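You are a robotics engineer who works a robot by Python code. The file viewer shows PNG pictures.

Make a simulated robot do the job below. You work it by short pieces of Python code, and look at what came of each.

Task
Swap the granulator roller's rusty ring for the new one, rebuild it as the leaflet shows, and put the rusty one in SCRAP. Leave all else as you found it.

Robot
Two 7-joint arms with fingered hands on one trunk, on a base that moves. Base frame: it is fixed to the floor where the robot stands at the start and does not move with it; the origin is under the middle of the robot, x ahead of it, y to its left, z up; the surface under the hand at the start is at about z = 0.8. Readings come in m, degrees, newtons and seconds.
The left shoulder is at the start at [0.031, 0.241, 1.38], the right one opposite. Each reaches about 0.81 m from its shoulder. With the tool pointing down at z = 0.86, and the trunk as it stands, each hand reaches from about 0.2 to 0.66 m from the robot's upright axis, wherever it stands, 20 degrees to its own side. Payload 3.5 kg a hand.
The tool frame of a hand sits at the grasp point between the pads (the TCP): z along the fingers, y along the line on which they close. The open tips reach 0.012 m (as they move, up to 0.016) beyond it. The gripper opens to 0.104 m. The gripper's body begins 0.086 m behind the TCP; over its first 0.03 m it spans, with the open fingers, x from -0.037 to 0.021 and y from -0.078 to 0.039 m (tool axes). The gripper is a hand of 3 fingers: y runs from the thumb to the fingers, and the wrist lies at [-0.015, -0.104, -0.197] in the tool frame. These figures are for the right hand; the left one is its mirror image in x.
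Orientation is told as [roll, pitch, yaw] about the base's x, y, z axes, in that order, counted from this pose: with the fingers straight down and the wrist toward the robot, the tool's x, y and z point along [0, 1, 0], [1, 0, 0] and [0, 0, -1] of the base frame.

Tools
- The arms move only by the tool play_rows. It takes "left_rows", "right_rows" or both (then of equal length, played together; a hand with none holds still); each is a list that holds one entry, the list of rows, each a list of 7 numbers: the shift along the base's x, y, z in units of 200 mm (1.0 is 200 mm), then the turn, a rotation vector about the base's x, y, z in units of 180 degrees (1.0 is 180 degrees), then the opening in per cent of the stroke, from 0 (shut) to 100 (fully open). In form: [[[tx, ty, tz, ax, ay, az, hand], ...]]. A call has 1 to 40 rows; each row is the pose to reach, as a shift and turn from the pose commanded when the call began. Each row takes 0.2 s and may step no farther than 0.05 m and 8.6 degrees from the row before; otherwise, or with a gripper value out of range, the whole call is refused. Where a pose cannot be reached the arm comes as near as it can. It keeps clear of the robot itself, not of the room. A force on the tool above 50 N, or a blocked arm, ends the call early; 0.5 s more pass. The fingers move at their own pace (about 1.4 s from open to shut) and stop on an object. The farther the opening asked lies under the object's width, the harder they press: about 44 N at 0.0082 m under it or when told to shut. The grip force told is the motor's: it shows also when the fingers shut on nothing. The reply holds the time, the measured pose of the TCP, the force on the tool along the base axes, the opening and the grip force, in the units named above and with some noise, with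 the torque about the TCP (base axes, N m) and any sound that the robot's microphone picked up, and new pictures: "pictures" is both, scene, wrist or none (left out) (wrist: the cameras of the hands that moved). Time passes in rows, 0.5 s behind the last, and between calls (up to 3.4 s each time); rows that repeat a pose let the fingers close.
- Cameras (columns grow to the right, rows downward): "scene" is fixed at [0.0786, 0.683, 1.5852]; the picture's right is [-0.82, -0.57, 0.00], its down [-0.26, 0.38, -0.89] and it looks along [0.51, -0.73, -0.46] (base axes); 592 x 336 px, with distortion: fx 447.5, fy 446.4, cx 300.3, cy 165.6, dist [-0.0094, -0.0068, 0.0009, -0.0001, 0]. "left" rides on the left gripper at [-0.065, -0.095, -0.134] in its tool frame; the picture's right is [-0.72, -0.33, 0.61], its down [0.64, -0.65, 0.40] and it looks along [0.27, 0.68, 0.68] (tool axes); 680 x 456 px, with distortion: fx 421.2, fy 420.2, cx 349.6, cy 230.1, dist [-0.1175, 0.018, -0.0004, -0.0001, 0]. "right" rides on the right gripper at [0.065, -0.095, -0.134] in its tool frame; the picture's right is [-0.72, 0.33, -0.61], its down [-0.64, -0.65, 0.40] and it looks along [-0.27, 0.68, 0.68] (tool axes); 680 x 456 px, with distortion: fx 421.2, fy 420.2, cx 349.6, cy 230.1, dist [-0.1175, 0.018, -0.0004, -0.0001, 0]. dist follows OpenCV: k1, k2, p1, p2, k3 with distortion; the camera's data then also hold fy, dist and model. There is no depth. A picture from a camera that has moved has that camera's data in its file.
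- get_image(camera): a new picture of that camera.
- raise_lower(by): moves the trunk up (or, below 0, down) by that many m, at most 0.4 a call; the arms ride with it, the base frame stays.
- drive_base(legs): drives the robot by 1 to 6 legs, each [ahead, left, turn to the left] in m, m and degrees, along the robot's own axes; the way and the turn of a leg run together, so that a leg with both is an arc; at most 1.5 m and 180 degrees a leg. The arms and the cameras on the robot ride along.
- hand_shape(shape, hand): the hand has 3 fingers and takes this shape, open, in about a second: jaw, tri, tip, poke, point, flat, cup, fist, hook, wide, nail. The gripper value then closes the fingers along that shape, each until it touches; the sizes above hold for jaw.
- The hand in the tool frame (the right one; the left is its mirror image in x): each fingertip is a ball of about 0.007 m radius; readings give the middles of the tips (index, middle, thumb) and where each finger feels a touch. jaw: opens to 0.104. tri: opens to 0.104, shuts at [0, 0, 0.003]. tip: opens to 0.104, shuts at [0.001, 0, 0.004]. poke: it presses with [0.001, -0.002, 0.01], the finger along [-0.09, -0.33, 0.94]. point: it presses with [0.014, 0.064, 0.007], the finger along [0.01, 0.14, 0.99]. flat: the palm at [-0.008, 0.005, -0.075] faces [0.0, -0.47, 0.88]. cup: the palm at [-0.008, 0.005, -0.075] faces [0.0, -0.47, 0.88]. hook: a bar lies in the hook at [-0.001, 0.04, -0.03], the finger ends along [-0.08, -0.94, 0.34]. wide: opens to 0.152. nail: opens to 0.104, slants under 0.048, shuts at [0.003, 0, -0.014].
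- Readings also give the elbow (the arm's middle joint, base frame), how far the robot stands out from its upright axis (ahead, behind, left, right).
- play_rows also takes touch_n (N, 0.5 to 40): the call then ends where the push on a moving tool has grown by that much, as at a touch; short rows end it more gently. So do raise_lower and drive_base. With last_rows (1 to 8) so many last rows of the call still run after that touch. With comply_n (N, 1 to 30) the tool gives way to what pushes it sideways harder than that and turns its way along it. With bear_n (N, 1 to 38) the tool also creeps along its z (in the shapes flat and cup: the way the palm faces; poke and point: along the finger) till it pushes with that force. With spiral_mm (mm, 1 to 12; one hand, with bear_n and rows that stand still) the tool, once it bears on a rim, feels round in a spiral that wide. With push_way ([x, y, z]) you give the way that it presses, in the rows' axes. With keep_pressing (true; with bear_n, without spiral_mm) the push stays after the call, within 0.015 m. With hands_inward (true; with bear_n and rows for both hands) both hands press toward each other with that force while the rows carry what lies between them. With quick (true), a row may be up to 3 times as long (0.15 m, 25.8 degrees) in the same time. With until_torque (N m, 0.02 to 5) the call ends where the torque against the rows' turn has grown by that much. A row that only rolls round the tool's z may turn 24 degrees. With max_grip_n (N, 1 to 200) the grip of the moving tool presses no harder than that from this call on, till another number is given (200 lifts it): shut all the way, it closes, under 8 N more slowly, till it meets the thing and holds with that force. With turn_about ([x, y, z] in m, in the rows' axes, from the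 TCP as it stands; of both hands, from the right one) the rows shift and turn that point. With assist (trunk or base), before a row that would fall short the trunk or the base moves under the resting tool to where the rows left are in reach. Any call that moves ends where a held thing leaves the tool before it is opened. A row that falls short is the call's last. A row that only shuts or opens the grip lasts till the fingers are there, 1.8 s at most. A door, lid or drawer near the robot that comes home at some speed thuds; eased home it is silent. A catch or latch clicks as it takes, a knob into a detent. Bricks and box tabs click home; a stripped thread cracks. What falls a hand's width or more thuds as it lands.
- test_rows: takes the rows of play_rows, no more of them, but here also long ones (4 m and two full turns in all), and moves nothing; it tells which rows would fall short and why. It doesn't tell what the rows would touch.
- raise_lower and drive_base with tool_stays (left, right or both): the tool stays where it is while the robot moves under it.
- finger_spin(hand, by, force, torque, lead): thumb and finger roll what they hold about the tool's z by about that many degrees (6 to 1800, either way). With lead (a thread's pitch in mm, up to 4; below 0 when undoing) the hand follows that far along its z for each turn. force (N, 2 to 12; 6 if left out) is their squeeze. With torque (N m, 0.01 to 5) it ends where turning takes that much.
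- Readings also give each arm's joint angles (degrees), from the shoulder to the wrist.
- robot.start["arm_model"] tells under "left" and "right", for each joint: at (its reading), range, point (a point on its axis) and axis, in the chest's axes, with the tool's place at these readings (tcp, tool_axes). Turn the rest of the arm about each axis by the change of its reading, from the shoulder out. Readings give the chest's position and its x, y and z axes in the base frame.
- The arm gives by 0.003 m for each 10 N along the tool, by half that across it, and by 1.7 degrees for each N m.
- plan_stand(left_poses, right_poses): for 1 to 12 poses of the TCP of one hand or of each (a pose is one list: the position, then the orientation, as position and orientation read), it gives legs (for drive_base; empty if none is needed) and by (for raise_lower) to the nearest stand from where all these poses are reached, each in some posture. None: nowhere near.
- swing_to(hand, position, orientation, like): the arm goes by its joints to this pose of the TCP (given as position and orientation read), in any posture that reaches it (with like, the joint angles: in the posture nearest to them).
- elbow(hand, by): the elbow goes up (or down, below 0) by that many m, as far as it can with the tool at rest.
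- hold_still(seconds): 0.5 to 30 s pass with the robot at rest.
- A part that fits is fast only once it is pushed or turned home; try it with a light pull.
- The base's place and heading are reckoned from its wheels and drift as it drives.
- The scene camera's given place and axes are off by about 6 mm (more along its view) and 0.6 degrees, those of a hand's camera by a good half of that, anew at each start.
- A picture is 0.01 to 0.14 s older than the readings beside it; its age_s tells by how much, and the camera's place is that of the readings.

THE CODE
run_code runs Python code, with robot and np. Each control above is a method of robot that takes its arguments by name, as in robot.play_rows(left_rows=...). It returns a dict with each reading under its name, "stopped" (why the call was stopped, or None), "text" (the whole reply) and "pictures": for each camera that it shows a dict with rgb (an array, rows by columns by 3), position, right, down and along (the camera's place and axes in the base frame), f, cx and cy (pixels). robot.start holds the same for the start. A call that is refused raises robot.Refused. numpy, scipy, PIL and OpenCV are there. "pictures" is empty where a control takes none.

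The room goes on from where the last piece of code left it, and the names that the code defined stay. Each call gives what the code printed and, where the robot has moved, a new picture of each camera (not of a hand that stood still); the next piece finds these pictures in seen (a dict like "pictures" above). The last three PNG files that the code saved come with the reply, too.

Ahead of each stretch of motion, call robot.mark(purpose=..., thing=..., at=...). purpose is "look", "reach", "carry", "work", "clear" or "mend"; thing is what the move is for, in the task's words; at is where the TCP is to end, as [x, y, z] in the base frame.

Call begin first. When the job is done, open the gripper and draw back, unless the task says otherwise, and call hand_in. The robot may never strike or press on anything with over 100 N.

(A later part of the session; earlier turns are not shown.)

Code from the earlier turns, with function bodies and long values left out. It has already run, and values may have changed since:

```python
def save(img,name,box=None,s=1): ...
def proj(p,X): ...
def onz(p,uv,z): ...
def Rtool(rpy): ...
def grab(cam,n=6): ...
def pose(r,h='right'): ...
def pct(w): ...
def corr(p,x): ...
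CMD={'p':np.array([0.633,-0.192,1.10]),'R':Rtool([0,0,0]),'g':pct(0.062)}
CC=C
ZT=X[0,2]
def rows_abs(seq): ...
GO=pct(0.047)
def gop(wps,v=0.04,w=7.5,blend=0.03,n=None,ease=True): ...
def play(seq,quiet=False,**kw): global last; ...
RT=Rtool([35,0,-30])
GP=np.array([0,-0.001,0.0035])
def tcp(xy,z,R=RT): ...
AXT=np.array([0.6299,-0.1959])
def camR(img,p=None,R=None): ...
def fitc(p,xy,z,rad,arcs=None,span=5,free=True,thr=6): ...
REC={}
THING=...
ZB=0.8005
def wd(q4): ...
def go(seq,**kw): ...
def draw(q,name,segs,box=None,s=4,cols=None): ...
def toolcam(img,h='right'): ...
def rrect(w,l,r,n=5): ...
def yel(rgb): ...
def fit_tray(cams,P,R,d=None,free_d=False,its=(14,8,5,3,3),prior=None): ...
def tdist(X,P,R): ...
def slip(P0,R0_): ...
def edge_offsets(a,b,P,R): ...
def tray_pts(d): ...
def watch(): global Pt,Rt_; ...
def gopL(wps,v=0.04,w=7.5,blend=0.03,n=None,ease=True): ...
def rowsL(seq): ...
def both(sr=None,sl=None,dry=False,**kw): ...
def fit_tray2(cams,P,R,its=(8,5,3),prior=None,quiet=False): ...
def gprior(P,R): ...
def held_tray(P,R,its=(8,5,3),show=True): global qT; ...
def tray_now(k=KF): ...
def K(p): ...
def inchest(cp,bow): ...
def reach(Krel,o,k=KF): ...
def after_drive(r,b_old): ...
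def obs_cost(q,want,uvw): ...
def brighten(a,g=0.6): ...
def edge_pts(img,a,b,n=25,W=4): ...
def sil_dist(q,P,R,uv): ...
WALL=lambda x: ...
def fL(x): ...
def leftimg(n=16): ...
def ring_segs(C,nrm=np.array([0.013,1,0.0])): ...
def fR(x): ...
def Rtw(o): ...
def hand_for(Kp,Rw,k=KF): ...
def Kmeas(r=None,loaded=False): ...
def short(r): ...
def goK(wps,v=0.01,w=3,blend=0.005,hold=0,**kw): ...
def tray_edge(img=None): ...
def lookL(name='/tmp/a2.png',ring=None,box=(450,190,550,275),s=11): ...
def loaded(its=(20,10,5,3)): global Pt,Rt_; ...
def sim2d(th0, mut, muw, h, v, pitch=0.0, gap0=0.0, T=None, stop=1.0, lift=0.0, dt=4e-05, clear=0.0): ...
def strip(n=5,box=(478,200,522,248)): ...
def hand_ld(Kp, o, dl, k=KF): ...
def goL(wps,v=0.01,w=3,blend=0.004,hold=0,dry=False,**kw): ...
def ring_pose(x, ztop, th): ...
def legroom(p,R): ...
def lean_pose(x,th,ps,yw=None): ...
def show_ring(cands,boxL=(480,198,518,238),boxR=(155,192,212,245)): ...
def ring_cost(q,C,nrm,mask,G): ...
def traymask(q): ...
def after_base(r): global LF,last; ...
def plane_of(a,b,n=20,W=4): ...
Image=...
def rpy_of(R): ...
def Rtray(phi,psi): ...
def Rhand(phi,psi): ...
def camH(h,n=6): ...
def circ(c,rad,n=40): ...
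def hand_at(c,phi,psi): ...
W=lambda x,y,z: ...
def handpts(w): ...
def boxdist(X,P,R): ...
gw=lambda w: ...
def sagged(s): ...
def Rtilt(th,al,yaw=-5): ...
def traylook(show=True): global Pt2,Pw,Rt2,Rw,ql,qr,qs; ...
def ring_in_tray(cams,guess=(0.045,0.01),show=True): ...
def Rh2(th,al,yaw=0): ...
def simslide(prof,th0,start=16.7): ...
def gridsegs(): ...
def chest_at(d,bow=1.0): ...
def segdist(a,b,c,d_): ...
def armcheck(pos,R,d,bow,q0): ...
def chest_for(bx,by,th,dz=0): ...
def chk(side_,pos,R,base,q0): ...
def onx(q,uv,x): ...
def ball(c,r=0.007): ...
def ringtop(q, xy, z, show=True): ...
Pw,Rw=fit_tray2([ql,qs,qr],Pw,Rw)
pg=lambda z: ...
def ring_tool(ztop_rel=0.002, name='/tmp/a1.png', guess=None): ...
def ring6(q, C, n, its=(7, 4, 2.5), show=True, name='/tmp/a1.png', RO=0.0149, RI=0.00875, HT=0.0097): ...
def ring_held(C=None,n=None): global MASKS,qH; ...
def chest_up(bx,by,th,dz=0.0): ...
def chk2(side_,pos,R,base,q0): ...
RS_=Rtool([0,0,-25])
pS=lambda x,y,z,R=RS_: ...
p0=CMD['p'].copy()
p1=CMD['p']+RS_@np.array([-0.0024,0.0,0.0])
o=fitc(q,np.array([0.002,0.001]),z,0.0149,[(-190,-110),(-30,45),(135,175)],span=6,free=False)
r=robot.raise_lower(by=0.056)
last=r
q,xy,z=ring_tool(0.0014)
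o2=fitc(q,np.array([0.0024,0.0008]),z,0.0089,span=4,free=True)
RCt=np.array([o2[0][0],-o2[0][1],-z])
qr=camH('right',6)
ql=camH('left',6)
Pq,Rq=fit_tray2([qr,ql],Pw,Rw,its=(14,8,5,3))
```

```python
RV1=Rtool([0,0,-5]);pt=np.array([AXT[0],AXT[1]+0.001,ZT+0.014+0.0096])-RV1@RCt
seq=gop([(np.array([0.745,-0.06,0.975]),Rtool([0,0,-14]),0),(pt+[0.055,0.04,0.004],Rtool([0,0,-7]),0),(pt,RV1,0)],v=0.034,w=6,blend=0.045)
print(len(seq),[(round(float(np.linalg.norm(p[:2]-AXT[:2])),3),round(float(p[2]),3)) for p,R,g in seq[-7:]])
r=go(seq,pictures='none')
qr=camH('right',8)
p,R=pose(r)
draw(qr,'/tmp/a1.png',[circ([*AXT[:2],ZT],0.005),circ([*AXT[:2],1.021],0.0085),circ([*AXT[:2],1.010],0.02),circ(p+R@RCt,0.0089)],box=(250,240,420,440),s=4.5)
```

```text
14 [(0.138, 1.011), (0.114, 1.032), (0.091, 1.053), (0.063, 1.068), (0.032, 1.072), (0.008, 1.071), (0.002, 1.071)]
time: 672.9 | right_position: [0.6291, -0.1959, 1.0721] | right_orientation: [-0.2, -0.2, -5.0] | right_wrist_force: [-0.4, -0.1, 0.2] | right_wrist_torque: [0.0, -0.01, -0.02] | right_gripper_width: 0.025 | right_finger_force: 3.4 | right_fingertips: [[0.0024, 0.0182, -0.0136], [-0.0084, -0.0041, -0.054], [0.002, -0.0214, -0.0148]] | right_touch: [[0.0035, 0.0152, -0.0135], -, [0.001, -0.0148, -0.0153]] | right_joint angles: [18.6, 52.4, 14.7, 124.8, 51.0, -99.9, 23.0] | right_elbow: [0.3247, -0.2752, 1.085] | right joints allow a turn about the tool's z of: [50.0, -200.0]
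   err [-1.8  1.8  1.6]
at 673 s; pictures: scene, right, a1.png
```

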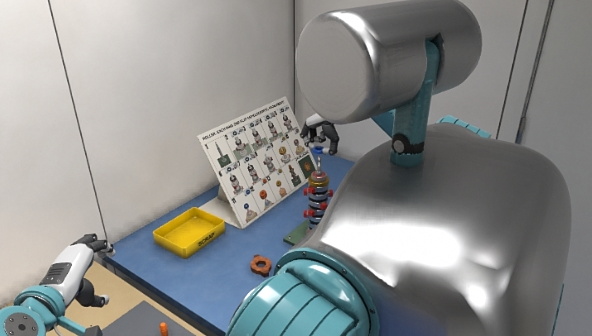

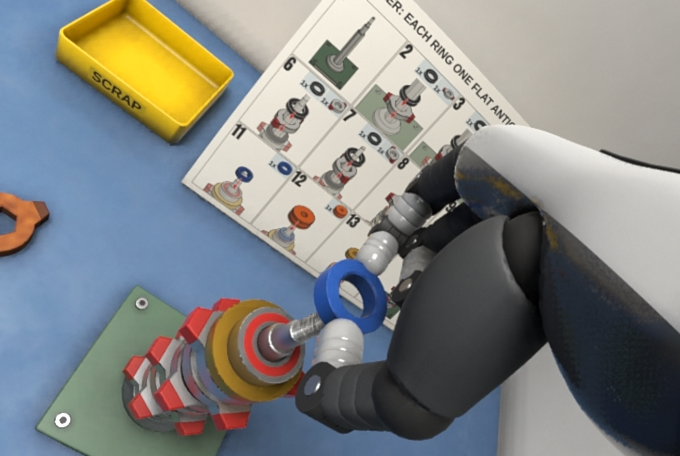

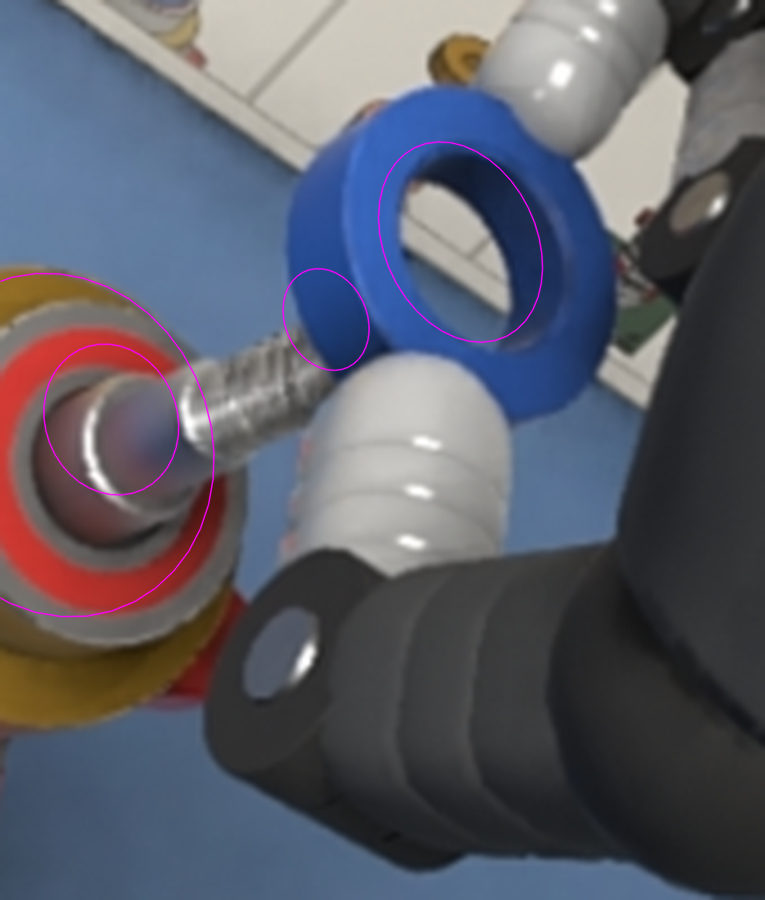

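```python
def flipcam(n=10,g=None):
    qt=toolcam(grab('right',n));F=np.diag([1.,-1,-1]);q=dict(qt)
    for k in ('position','right','down','along'): q[k]=F@np.array(qt[k])
    if g: q['rgb']=brighten(qt['rgb'],g)
    return q
qF=flipcam();ztcp=last['right_position'][2]
zb_=1.010-ztcp
c0=onz(qF,(270,346),zb_)[:2];print(c0)
res={}
for nm,rad,arcs in (('red out',0.0168,None),('red in',0.0118,None),('race out',0.0198,None)):
    o=fitc(qF,c0,zb_,rad,arcs,span=4);res[nm]=o;print(nm,np.round(o[0]*[1000,-1000],2),round(o[1]*1000,2),o[2:])
o2=fitc(qF,np.array([0.0027,0.0013]),0.0158,0.0089,span=3,free=True);print('hole',np.round(o2[0]*[1000,-1000],2),o2[1:])
draw(qF,'/tmp/a1.png',[circ([*o[0],zb_],o[1]) for o in res.values()]+[circ([*o2[0],0.0158],o2[1])])
# the same circles in the picture taken when the blue ring was lifted off
for key in ('air',):
    qo=camR(REC['blue'][key],np.array([0.6288,-0.1967,1.0815]),RT)
ql=camH('left',12);qs=corr(grab('scene',12),CC['scene'])
u=proj(ql,[*AXT[:2],ZT])[0];print(u);a=Image.fromarray(brighten(ql['rgb'])).crop((int(u[0])-30,0,min(680,int(u[0])+40),70)).resize((770,770),Image.LANCZOS)
u=proj(qs,[*AXT[:2],ZT])[0];b=Image.fromarray(qs['rgb']).crop((int(u[0])-25,int(u[1])-20,int(u[0])+25,int(u[1])+30)).resize((770,770),Image.LANCZOS)
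M_=Image.new('RGB',(1540,770));M_.paste(a,(0,0));M_.paste(b,(770,0));M_.save('/tmp/a2.png')
```

```text
[-0.0026  0.0017]
red out [-1.47 -2.34] 16.8 (32, 120)
red in [-3.39  0.53] 12.07 (95, 120)
race out [-3.29  0.46] 20.15 (75, 120)
hole [ 2.73 -1.1 ] (np.float64(0.008808177399752086), 99, 120)
[640.7186  20.6556]
at 673 s; pictures: a1.png, a2.png
```

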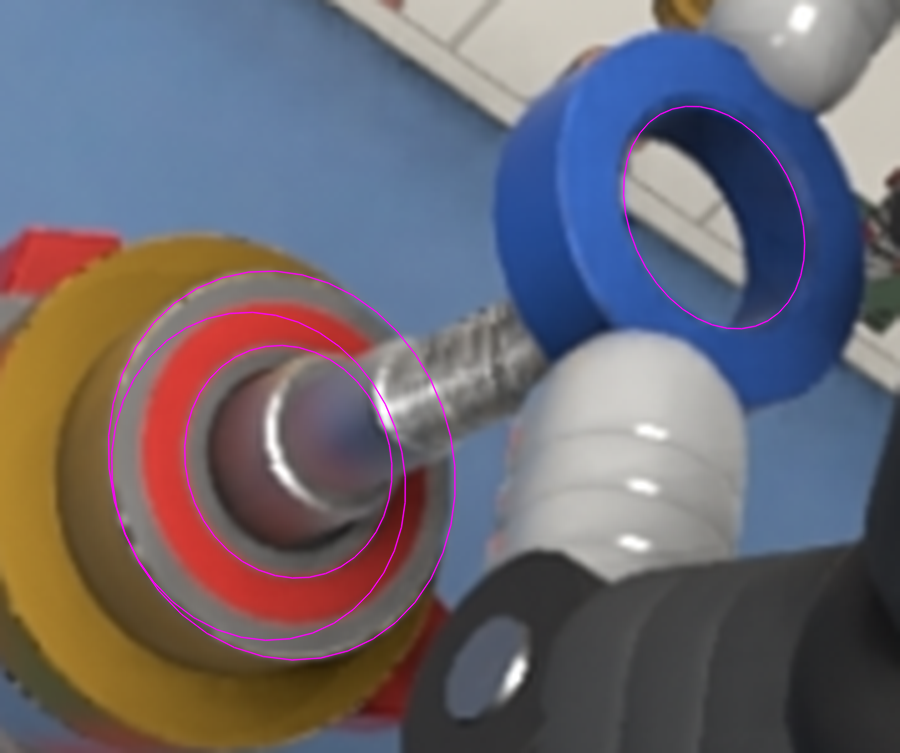

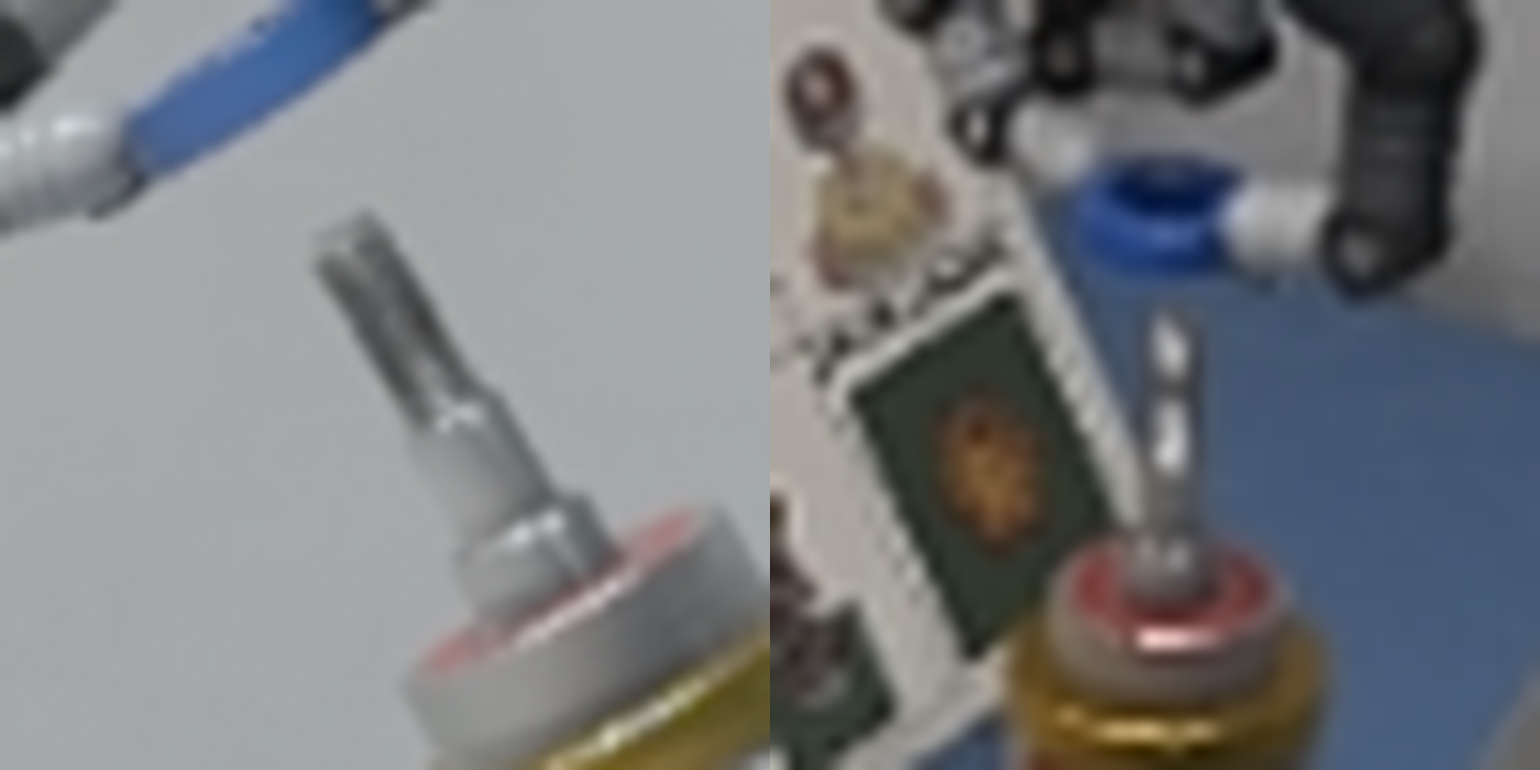

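```python
RCt=np.array([0.0027,-0.0011,-0.0158]);RCm=RCt+[0,0,0.005]
c_now=CMD['p']+RV1@RCm
c_al=c_now+RV1@np.array([-0.0056,0.0007,0])
RV2=Rtool([6,0,-5])
at=lambda z,R: np.r_[c_al[:2],z]-R@RCm
print(np.round(c_al,4))
seq=gop([(at(c_now[2]-0.006,Rtool([3,0,-5])),Rtool([3,0,-5]),0),(at(1.064,RV2),RV2,0),(at(1.034,RV2),RV2,0)],v=0.005,w=3,blend=0.004,ease=False)
robot.mark(purpose='carry',thing='blue ring',at=[float(v) for v in np.round(at(1.015,RV2),3)])
r=go(seq,touch_n=3,pictures='none')
qF=flipcam();save(brighten(qF['rgb'],0.8),'/tmp/a1.png',box=(280,220,430,370),s=6)
ql=camH('left',12);u=proj(ql,[*AXT[:2],1.035])[0];save(brighten(ql['rgb']),'/tmp/a2.png',box=(int(u[0])-45,0,680,85),s=10)
```

```text
[ 0.6303 -0.2006  1.0813]
time: 675.4 | right_position: [0.6316, -0.2011, 1.025] | right_orientation: [5.8, -0.1, -5.0] | right_wrist_force: [-0.8, 0.7, -0.7] | right_wrist_torque: [0.01, -0.01, 0.02] | right_gripper_width: 0.0247 | right_finger_force: 2.9 | right_fingertips: [[0.0024, 0.0182, -0.0136], [-0.0084, -0.0041, -0.054], [0.003, -0.0209, -0.0147]] | right_touch: [[0.0027, 0.0155, -0.0145], -, [0.0019, -0.0155, -0.0147]] | right_joint angles: [9.8, 46.5, 20.2, 121.2, 50.7, -92.2, 17.9] | right_elbow: [0.299, -0.2526, 1.0562] | right joints allow a turn about the tool's z of: [140.0, -190.0]
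   err [0.4 1.1 2. ]
at 675 s; pictures: scene, right, a1.png, a2.png
```

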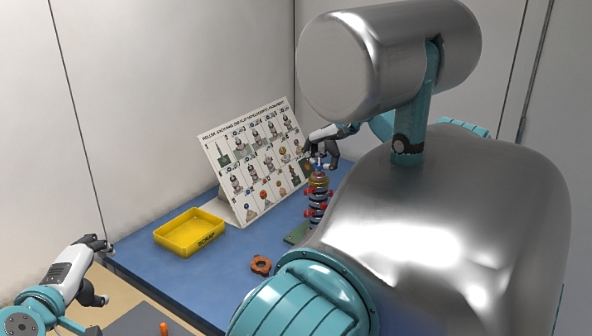

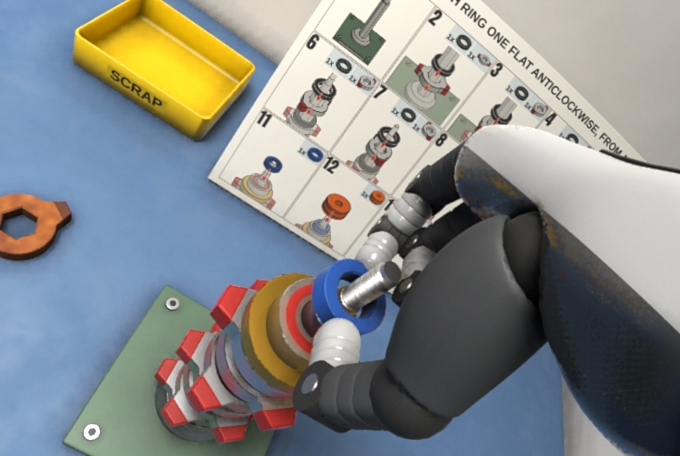

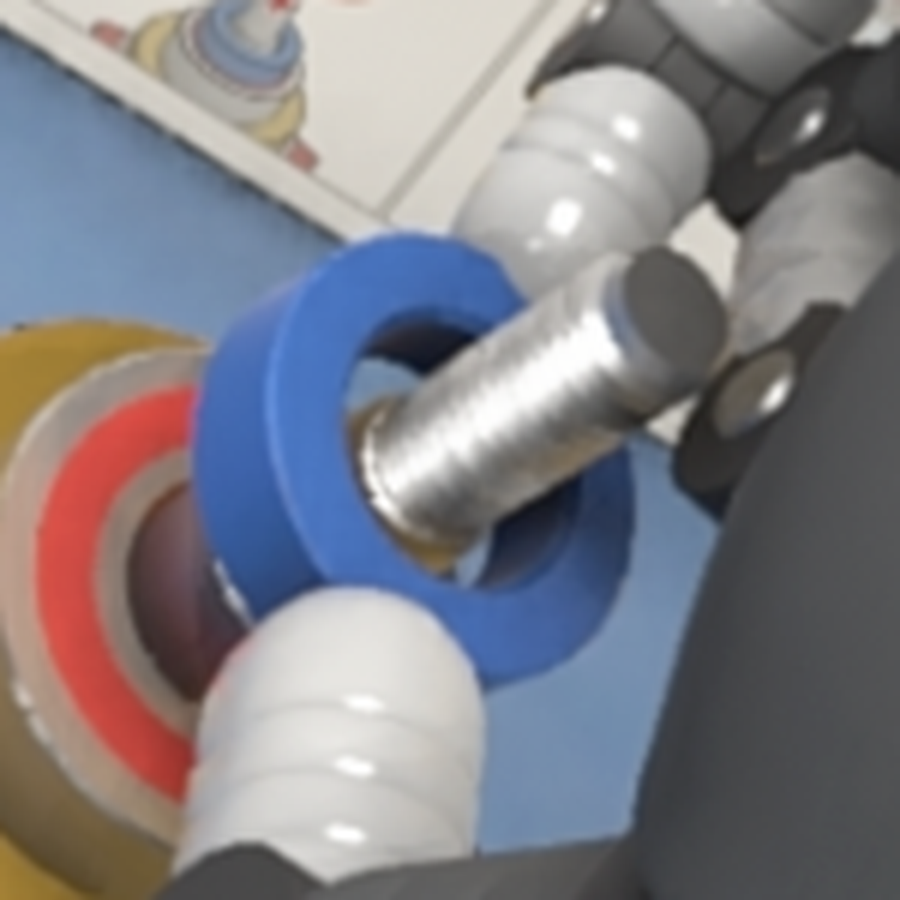

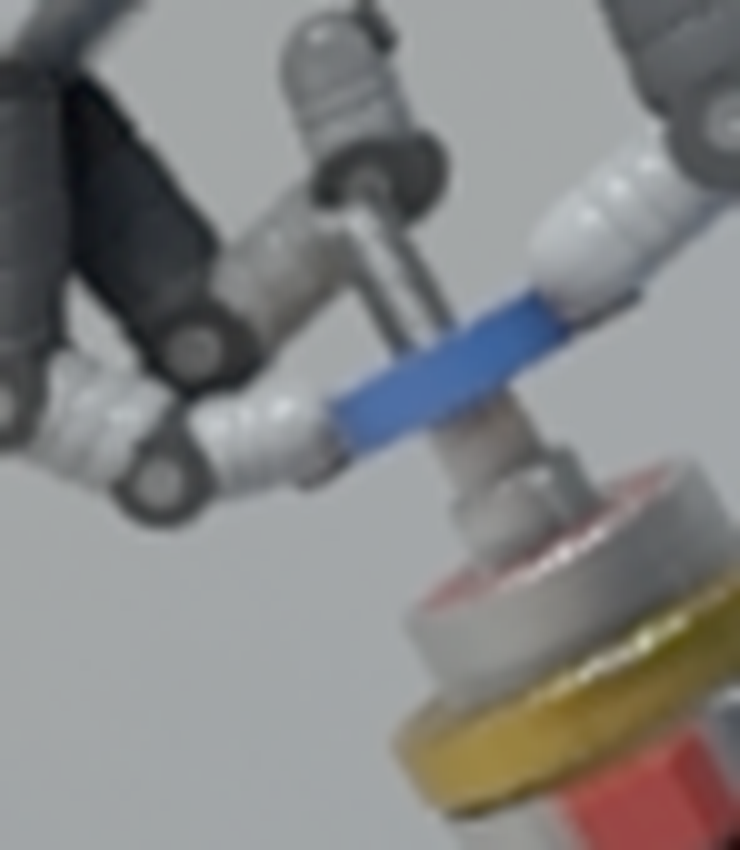

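```python
img=grab('right',10);pm,Rm_=pose(last);q=camR(img,CMD['p'],Rm_)
def shaftfit(q,guess,dzs=(-0.002,0,0.002),use_bearing=True):
    for dz in dzs:
        o=fitc(q,guess,ZT+dz,0.004,span=4)
        s='dz %.1f tip %s r %.2f n %d'%(dz*1000,np.round(o[0]*1000,2),o[1]*1000,o[2])
        if use_bearing:
            o1=fitc(q,guess,1.010+dz,0.012,[(100,235)],span=4,free=False);o3=fitc(q,guess,1.010+dz,0.0163,[(90,225)],span=4,free=True)
            s+=' | red in %s n %d | red out %s r %.2f'%(np.round(o1[0]*1000,2),o1[2],np.round(o3[0]*1000,2),o3[1]*1000)
        print(s)
    return o
g0=onz(q,(391.5,271.5),ZT)[:2];print(g0)
o=shaftfit(q,g0)
qF=flipcam();o2=fitc(qF,np.array([0.0027,0.0011]),0.0158,0.0088,[(-20,110),(190,290)],span=3,free=False);print('hole',np.round(o2[0]*[1000,-1000],2),o2[1:])
RCt=np.array([o2[0][0],-o2[0][1],-0.0158]);print('ring bottom centre',np.round((CMD['p']+Rm_@(RCt+[0,0,0.009]))*1000,2))
o=fitc(q,g0,ZT,0.004,span=4)
draw(q,'/tmp/a1.png',[circ([*o[0],ZT],o[1]),circ([*o[0],1.010],0.012),circ([*o[0],1.010],0.0163),circ([*o[0],1.037],0.006),CMD['p']+circ(RCt,0.0088)@Rm_.T],box=(280,220,430,370),s=6)
```

```text
[ 0.6289 -0.1997]
dz -2.0 tip [ 630.15 -200.65] r 4.74 n 83 | red in [ 630.1  -202.46] n 16 | red out [ 627.91 -199.7 ] r 16.61
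dz 0.0 tip [ 628.39 -199.51] r 4.65 n 83 | red in [ 629.68 -201.27] n 35 | red out [ 629.94 -201.08] r 16.49
dz 2.0 tip [ 627.55 -198.8 ] r 3.73 n 97 | red in [ 628.74 -200.55] n 35 | red out [ 628.81 -200.31] r 16.30
hole [ 1.82 -1.4 ] (0.0088, 32, 76)
ring bottom centre [ 629.91 -201.   1029.92]
at 675 s; pictures: a1.png
```

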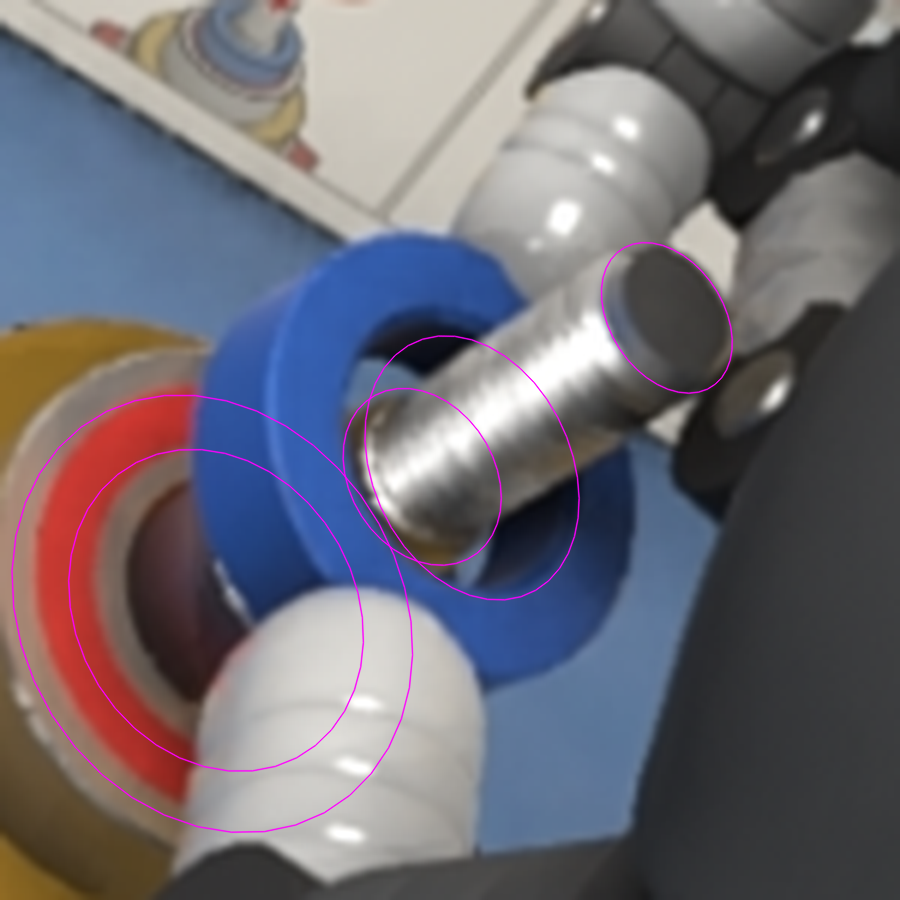

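```python
RCb=np.array([0.0029,-0.001,-0.0068])
cb=CMD['p']+CMD['R']@RCb+[0,-0.0012,0];RV3=Rtool([4,0,-5]);print(np.round(cb,4))
zs=[1.027,1.024,1.022,1.020,1.018,1.016,1.0135,1.011,1.009,1.007]
seq=[(np.r_[cb[:2],z]-RV3@RCb,RV3,0.0) for z in zs]
r=go(seq,touch_n=2.5,pictures='none')
print('ring bottom z',(pose(r)[0]+pose(r)[1]@RCb)[2])
qF=flipcam();save(brighten(qF['rgb'],0.8),'/tmp/a1.png',box=(280,220,430,370),s=6)
ql=camH('left',12);u=proj(ql,[*AXT[:2],1.035])[0];save(brighten(ql['rgb']),'/tmp/a2.png',box=(int(u[0])-45,0,680,85),s=10)
```

```text
[ 0.6304 -0.2012  1.03  ]
time: 677.9 | right_position: [0.6307, -0.2033, 1.0041] | right_orientation: [4.0, -0.3, -4.8] | right_wrist_force: [0.4, -0.2, -0.9] | right_wrist_torque: [-0.01, 0.0, 0.0] | right_gripper_width: 0.025 | right_finger_force: 3.2 | right_fingertips: [[0.0026, 0.0198, -0.0136], [-0.0084, -0.0041, -0.054], [0.0019, -0.0211, -0.0158]] | right_touch: [[0.0031, 0.0151, -0.0135], -, [0.0018, -0.0147, -0.0154]] | right_joint angles: [7.1, 45.4, 19.2, 121.2, 47.5, -89.4, 16.7] | right_elbow: [0.2892, -0.2525, 1.048] | right joints allow a turn about the tool's z of: [50.0, -190.0] | stopped in row 10 (right hand): the force on the tool changed by as much as was asked; the commanded pose now lies on the row's line, as far along as the tool got
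STOPPED at [ 0.6312 -0.2037  1.0041] off line 0.0006
ring bottom z 1.0110803975931444
at 678 s; pictures: scene, right, a1.png, a2.png
```

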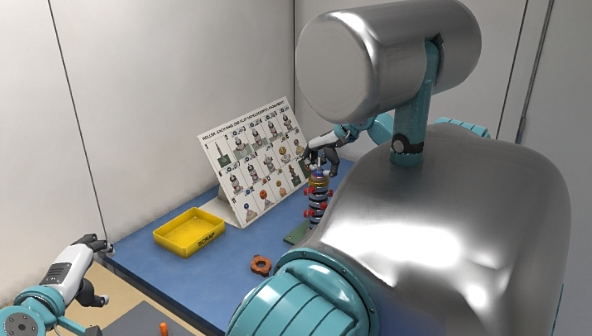

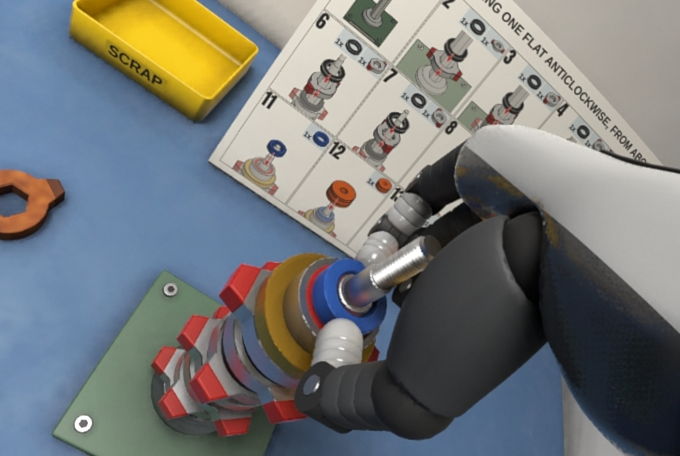

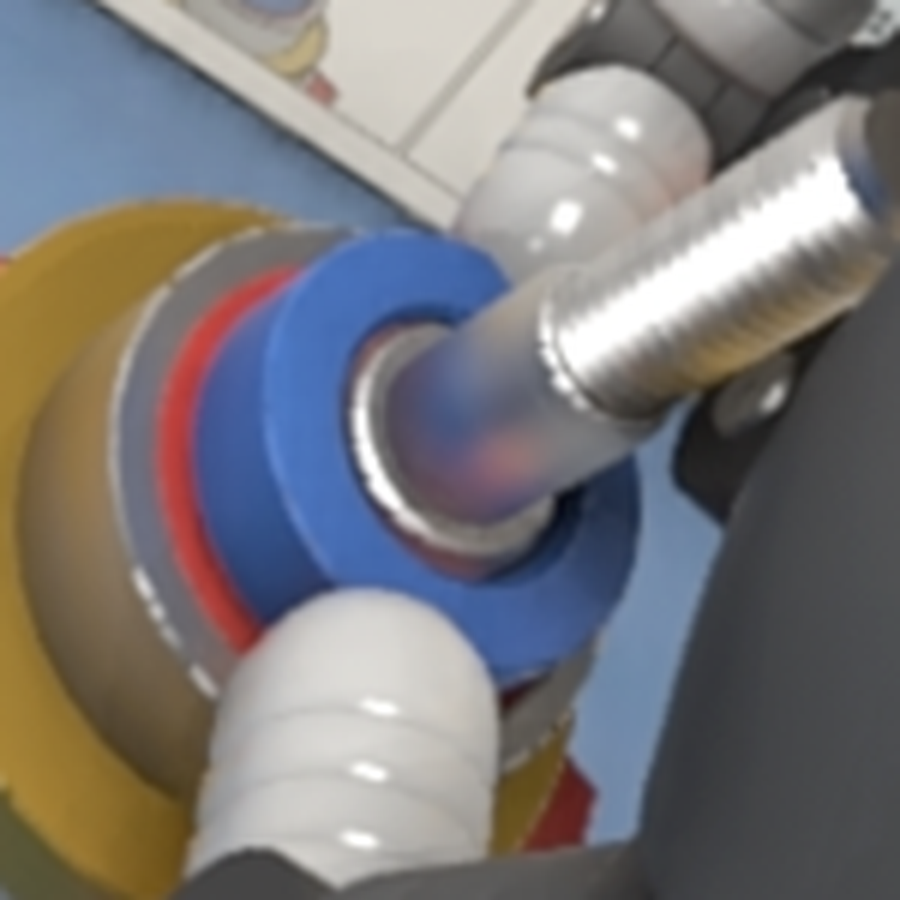

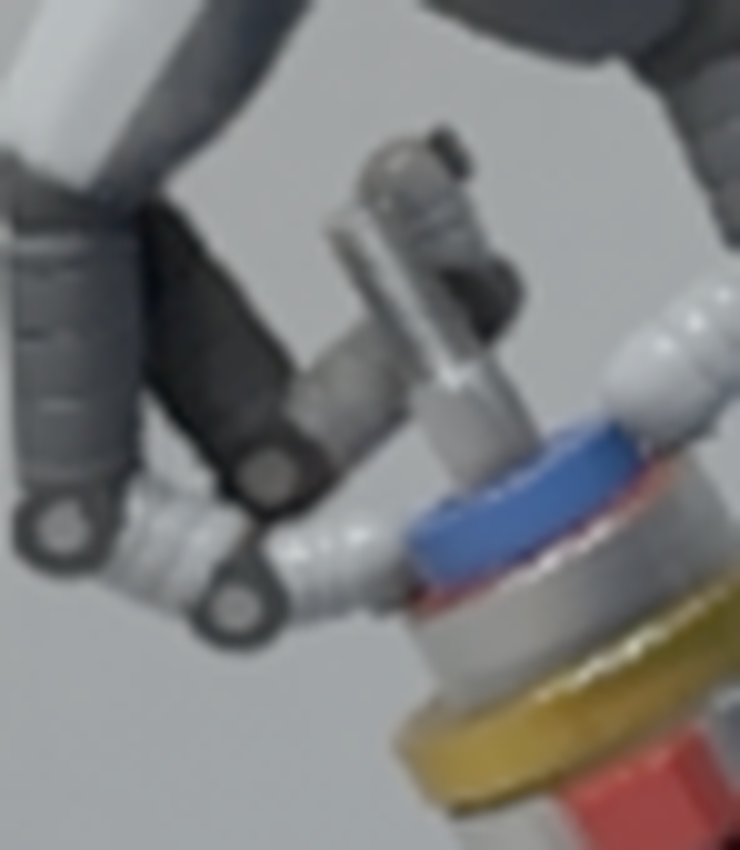

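```python
p0=CMD['p'].copy();g_=pct(0.044)
s1=[(p0,RV3,g_)]
keep=dict(CMD);CMD['p'],CMD['R'],CMD['g']=s1[-1]
s2=gop([(p0+[0,-0.003,0.02],Rtool([8,0,-6]),g_),(p0+[0.0,-0.02,0.06],Rtool([14,0,-12]),g_),(np.array([0.633,-0.25,1.075]),Rtool([18,0,-18]),g_)],v=0.022,w=5,blend=0.015);CMD.update(keep)
robot.mark(purpose='clear',thing='blue ring',at=[0.633,-0.25,1.075])
r=go(s1+s2,pictures='none')
qr=camH('right',8);save(qr['rgb'],'/tmp/a1.png',box=(100,220,360,456),s=3.6)
ql=camH('left',12);u=proj(ql,[*AXT[:2],1.035])[0];save(brighten(ql['rgb']),'/tmp/a2.png',box=(int(u[0])-45,0,680,85),s=10)
print(GP,GO,{k:(v if not isinstance(v,dict) else '..') for k,v in REC['orange'].items()})
```

```text
time: 680.7 | right_position: [0.6321, -0.2503, 1.0745] | right_orientation: [17.9, 0.1, -18.0] | right_wrist_force: [0.0, 0.2, -0.3] | right_wrist_torque: [0.02, 0.0, 0.0] | right_gripper_width: 0.0442 | right_finger_force: 0.1 | right_fingertips: [[0.0007, 0.029, -0.0136], [-0.0091, -0.0031, -0.0477], [0.001, -0.0302, -0.0149]] | right_joint angles: [13.3, 48.0, 31.3, 113.9, 57.4, -96.4, 24.9] | right_elbow: [0.3086, -0.2655, 1.0662] | right joints allow a turn about the tool's z of: [160.0, -120.0]
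   err [-0.9 -0.3 -0.5]
[ 0.     -0.001   0.0035] 45.19230769230769 {'p': array([ 0.6298, -0.1981,  1.0349]), 'before': '..', 'held': '..', 'r': '..', 'air': '..', 'down': array([ 0.5499, -0.5172,  0.8152]), 'downimg': '..', 'free': '..', 'freep': array([ 0.5499, -0.5172,  0.8152])}
at 681 s; pictures: scene, right, a1.png, a2.png
```

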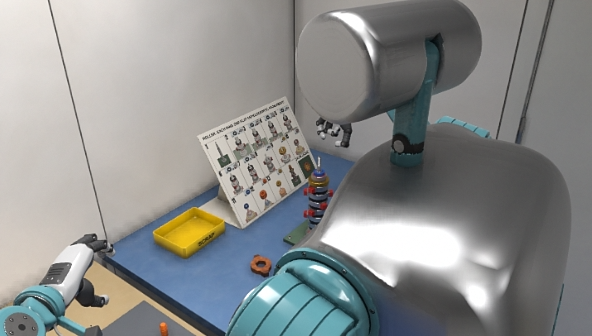

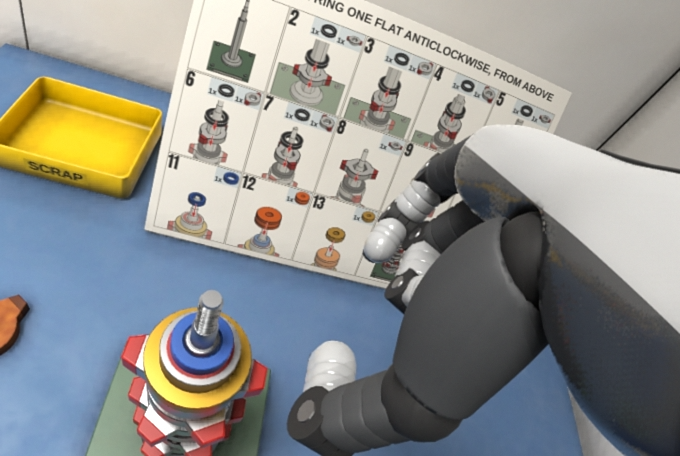

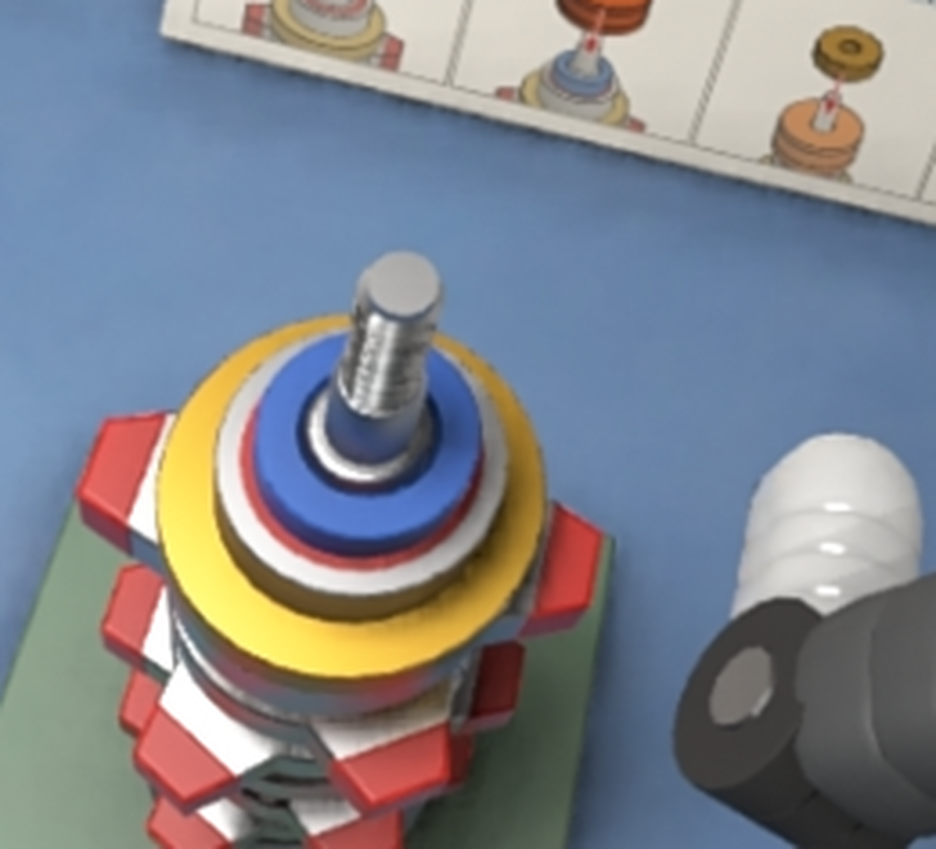

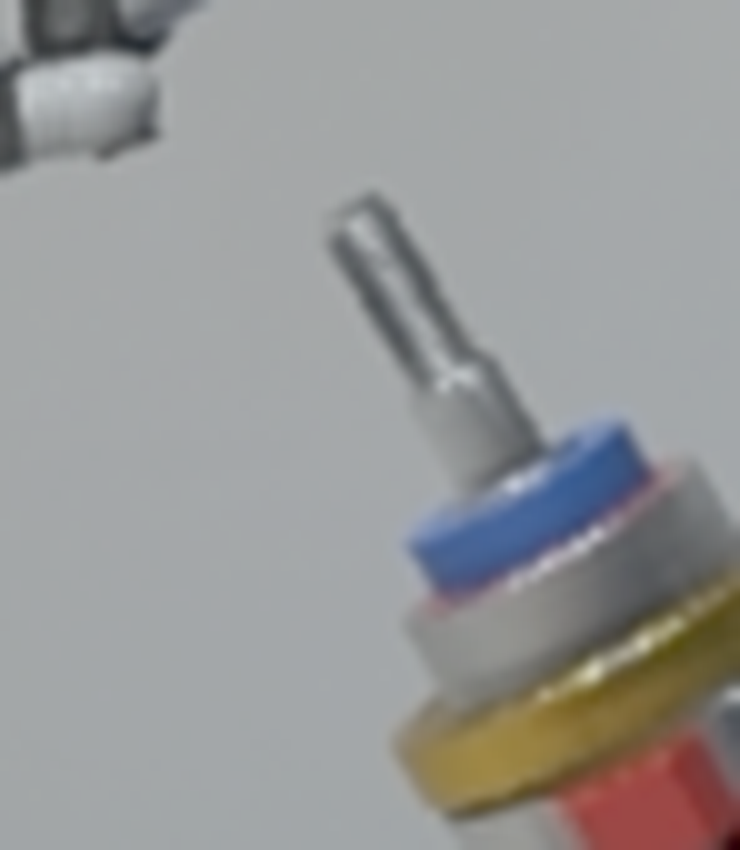

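```python
robot.mark(purpose='reach',thing=THING['orange'],at=[0.549,-0.52,0.816])
r=robot.drive_base(legs=[[-0.0846,-0.218,-0.6]]);last=r
print(r['stopped'],r['robot x, y, heading'],r['right_position'],r['right_orientation'],r['left_position'],r['left_orientation'],r['chest position'])
r=robot.hand_shape(shape='tip',hand='right');last=r;after_drive(r,np.zeros(3));CMD['g']=100.
qr=camH('right',8);ql=camH('left',8)
Image.fromarray(qr['rgb']).save('/tmp/a1.png');Image.fromarray(ql['rgb']).save('/tmp/a2.png')
print(proj(qr,[0.549,-0.5145,0.822]),proj(ql,[0.63,-0.2,ZT]))
```

```text
None [0.1128, -0.0126, -0.1] [0.541, -0.478, 1.0751] [18.0, -0.2, -18.8] [0.6052, 0.1595, 1.0604] [-10.1, -40.5, -49.4] [0.1473, -0.0119, 1.2551]
[[282.1676 431.8605]] [[538.8737  99.7151]]
at 686 s; pictures: scene, right, left, a1.png, a2.png
```

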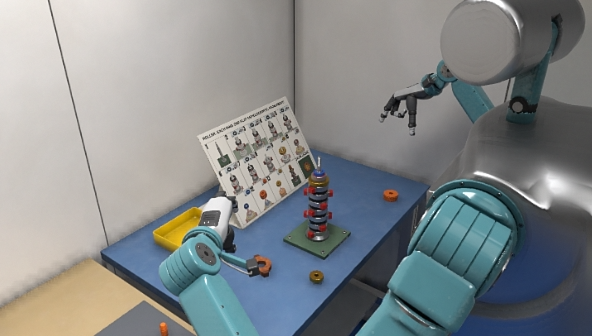

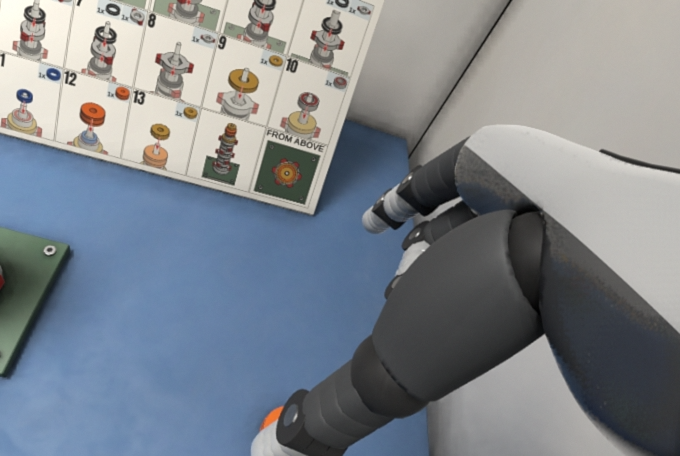

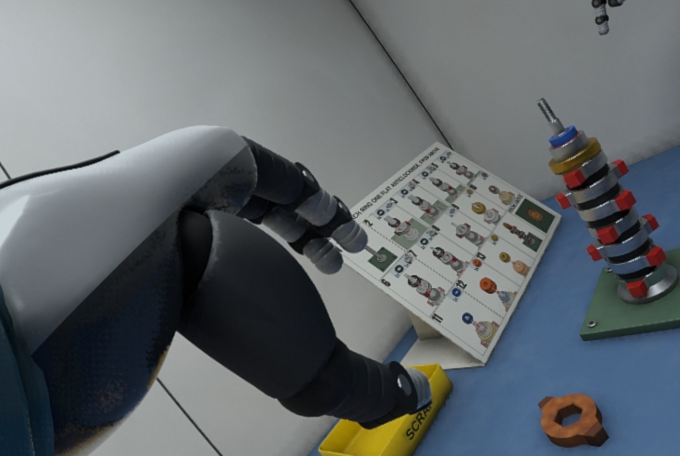

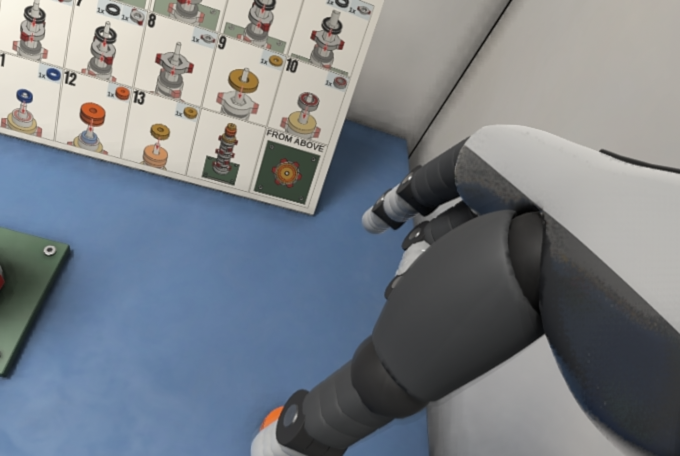

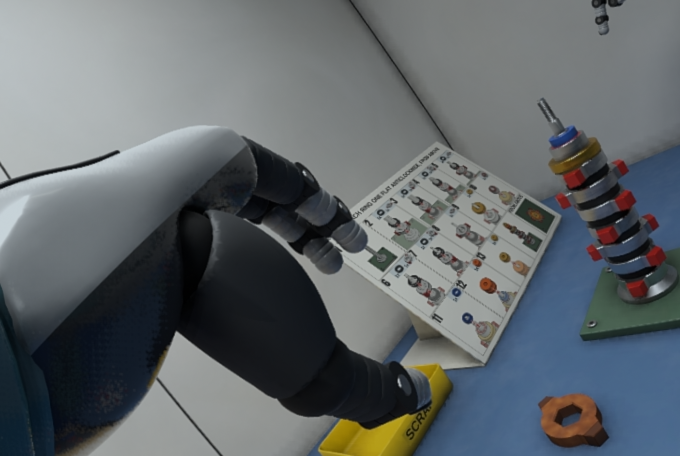

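```python
WXY=np.array([0.547,-0.519]);g=tcp(WXY,ZB+0.0125+0.04)
seq=gop([(g+[-0.002,0.004,0.05],RT,pct(0.066)),(g,RT,pct(0.064))],v=0.034,w=6,blend=0.03)
r=go(seq,pictures='none')
qr=camH('right',8)
c0=WXY.copy()
a=qr['rgb'].astype(float);m=((a[...,0]>1.6*a[...,2])&(a[...,0]>1.5*a[...,1])&(a[...,0]>110));m[:200]=0
ys,xs=np.nonzero(m);print(xs.mean(),ys.mean(),len(xs))
o=fitc(qr,c0,ZB+0.0215,0.0225,span=9);o2=fitc(qr,o[0],ZB+0.0215,0.0065,span=4);print(o,o2)
draw(qr,'/tmp/a1.png',[circ([*o[0],ZB+0.0215],o[1]),circ([*o2[0],ZB+0.0215],o2[1])])
```

```text
time: 689.9 | right_position: [0.5471, -0.5211, 0.8563] | right_orientation: [35.1, 0.2, -30.1] | right_wrist_force: [-0.6, 0.1, -0.5] | right_wrist_torque: [0.0, -0.03, 0.01] | right_gripper_width: 0.0627 | right_finger_force: 0.0 | right_fingertips: [[0.0004, 0.0377, 0.0041], [-0.0095, -0.0042, -0.0474], [0.0006, -0.0378, 0.0035]] | right_joint angles: [2.9, 26.3, 38.0, 85.0, 57.9, -64.5, -0.1] | right_elbow: [0.1773, -0.4016, 0.9901] | right joints allow a turn about the tool's z of: [140.0, -60.0]
   err [0.2 0.1 0.4]
325.311080835604 337.38851044505 4404
(array([ 0.5489, -0.5205]), np.float64(0.022874656843412843), 70, 120) (array([ 0.5489, -0.5204]), np.float64(0.006385448852231527), 115, 120)
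at 690 s; pictures: scene, right, a1.png
```

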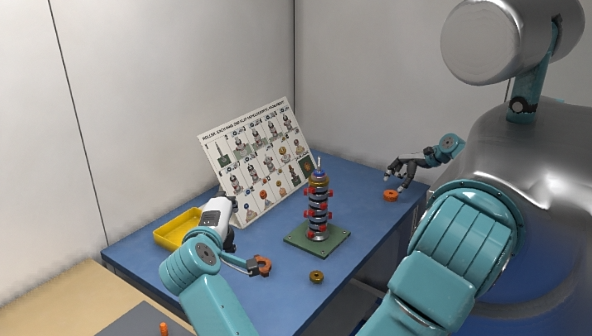

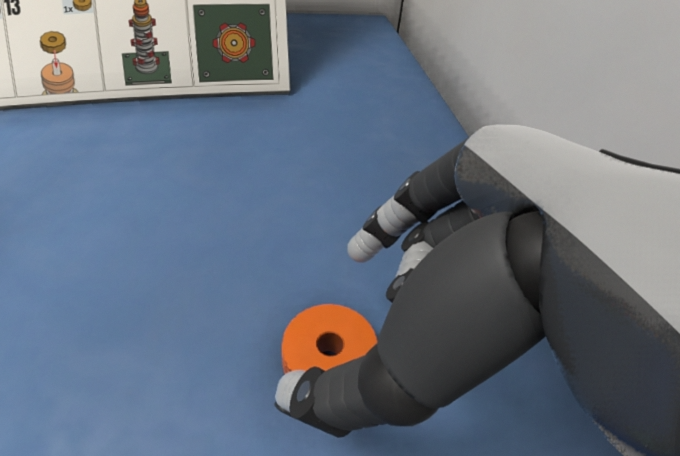

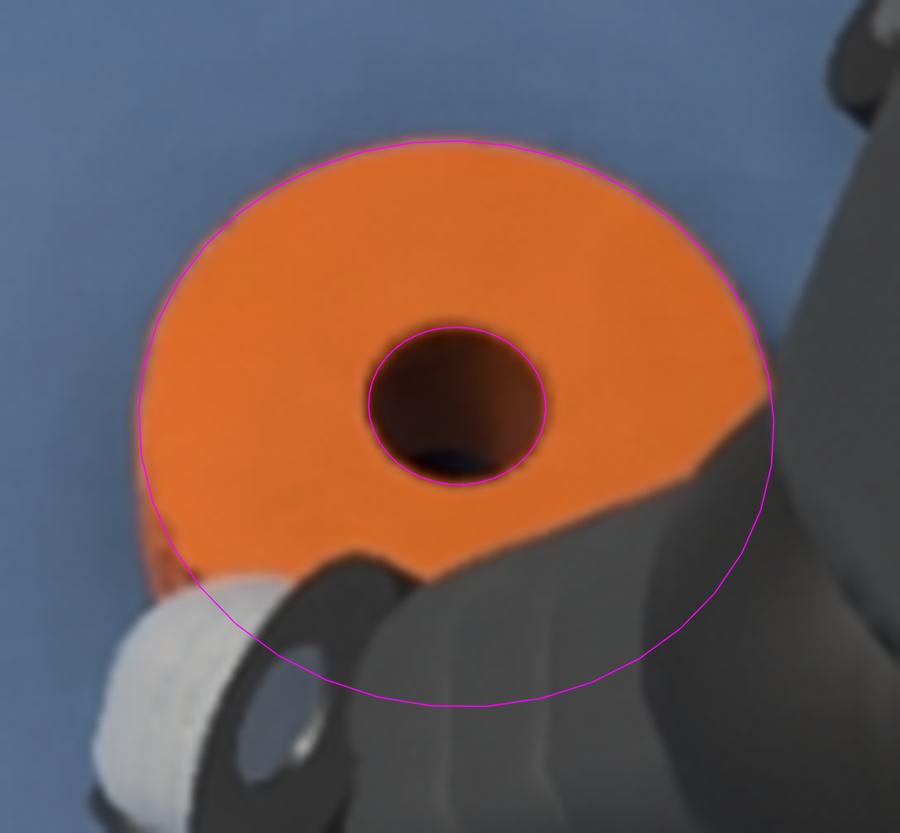

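```python
WXY=np.array([0.5488,-0.5204]);g=tcp(WXY,ZB+0.013)
seq=gop([(g,RT,pct(0.060))],v=0.012,w=6)
r=go(seq,pictures='none')
def level_cam(n=8):
    # right camera in a frame with the TCP at the origin and the measured turn of the tool
    img=grab('right',n);return camR(img,np.zeros(3),pose(last)[1])
q=level_cam();Rm_=pose(last)[1];zt=ZB+0.0215-(pose(last)[0][2]+CMD['p'][2])/2
pin=Rm_@GP
o=fitc(q,pin[:2],zt,0.0229,[(-100,100)],span=6);o2=fitc(q,o[0],zt,0.0064,span=4);print(o,o2,'pinch',pin,'offset mm',np.round((o2[0]-pin[:2])*1000,1),'pinch under top',round((zt-pin[2])*1000,1))
draw(q,'/tmp/a1.png',[circ([*o[0],zt],o[1]),circ([*o2[0],zt],o2[1])])
print(REC['orange']['r']['right_fingertips'],REC['orange']['r']['right_touch'],REC['orange']['r']['right_finger_force'],REC['orange']['r']['right_gripper_width'])
```

```text
time: 691.4 | right_position: [0.5499, -0.5225, 0.817] | right_orientation: [35.1, 0.2, -30.1] | right_wrist_force: [0.0, -0.3, -0.6] | right_wrist_torque: [0.01, 0.01, 0.03] | right_gripper_width: 0.0596 | right_finger_force: 0.0 | right_fingertips: [[-0.0007, 0.0366, 0.0042], [-0.0085, -0.0044, -0.0466], [0.0, -0.038, 0.0024]] | right_joint angles: [4.4, 25.1, 36.8, 77.2, 59.4, -59.9, -6.8] | right_elbow: [0.1801, -0.3916, 0.988] | right joints allow a turn about the tool's z of: [130.0, -50.0]
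   err [1.2 0.1 0.6]
(array([0.0006, 0.0027]), np.float64(0.022693217721674756), 62, 67) (array([0.0005, 0.0027]), np.float64(0.006286193689390033), 119, 120) pinch [ 0.0001  0.0022 -0.0029] offset mm [0.4 0.5] pinch under top 8.2
[[-0.0004, 0.026, 0.0041], [-0.0078, -0.0027, -0.0562], [0.0004, -0.0281, 0.0031]] [[0.0014, 0.0222, 0.0033], None, [0.0003, -0.023, 0.0022]] 13.8 0.0405
at 691 s; pictures: scene, right, a1.png
```

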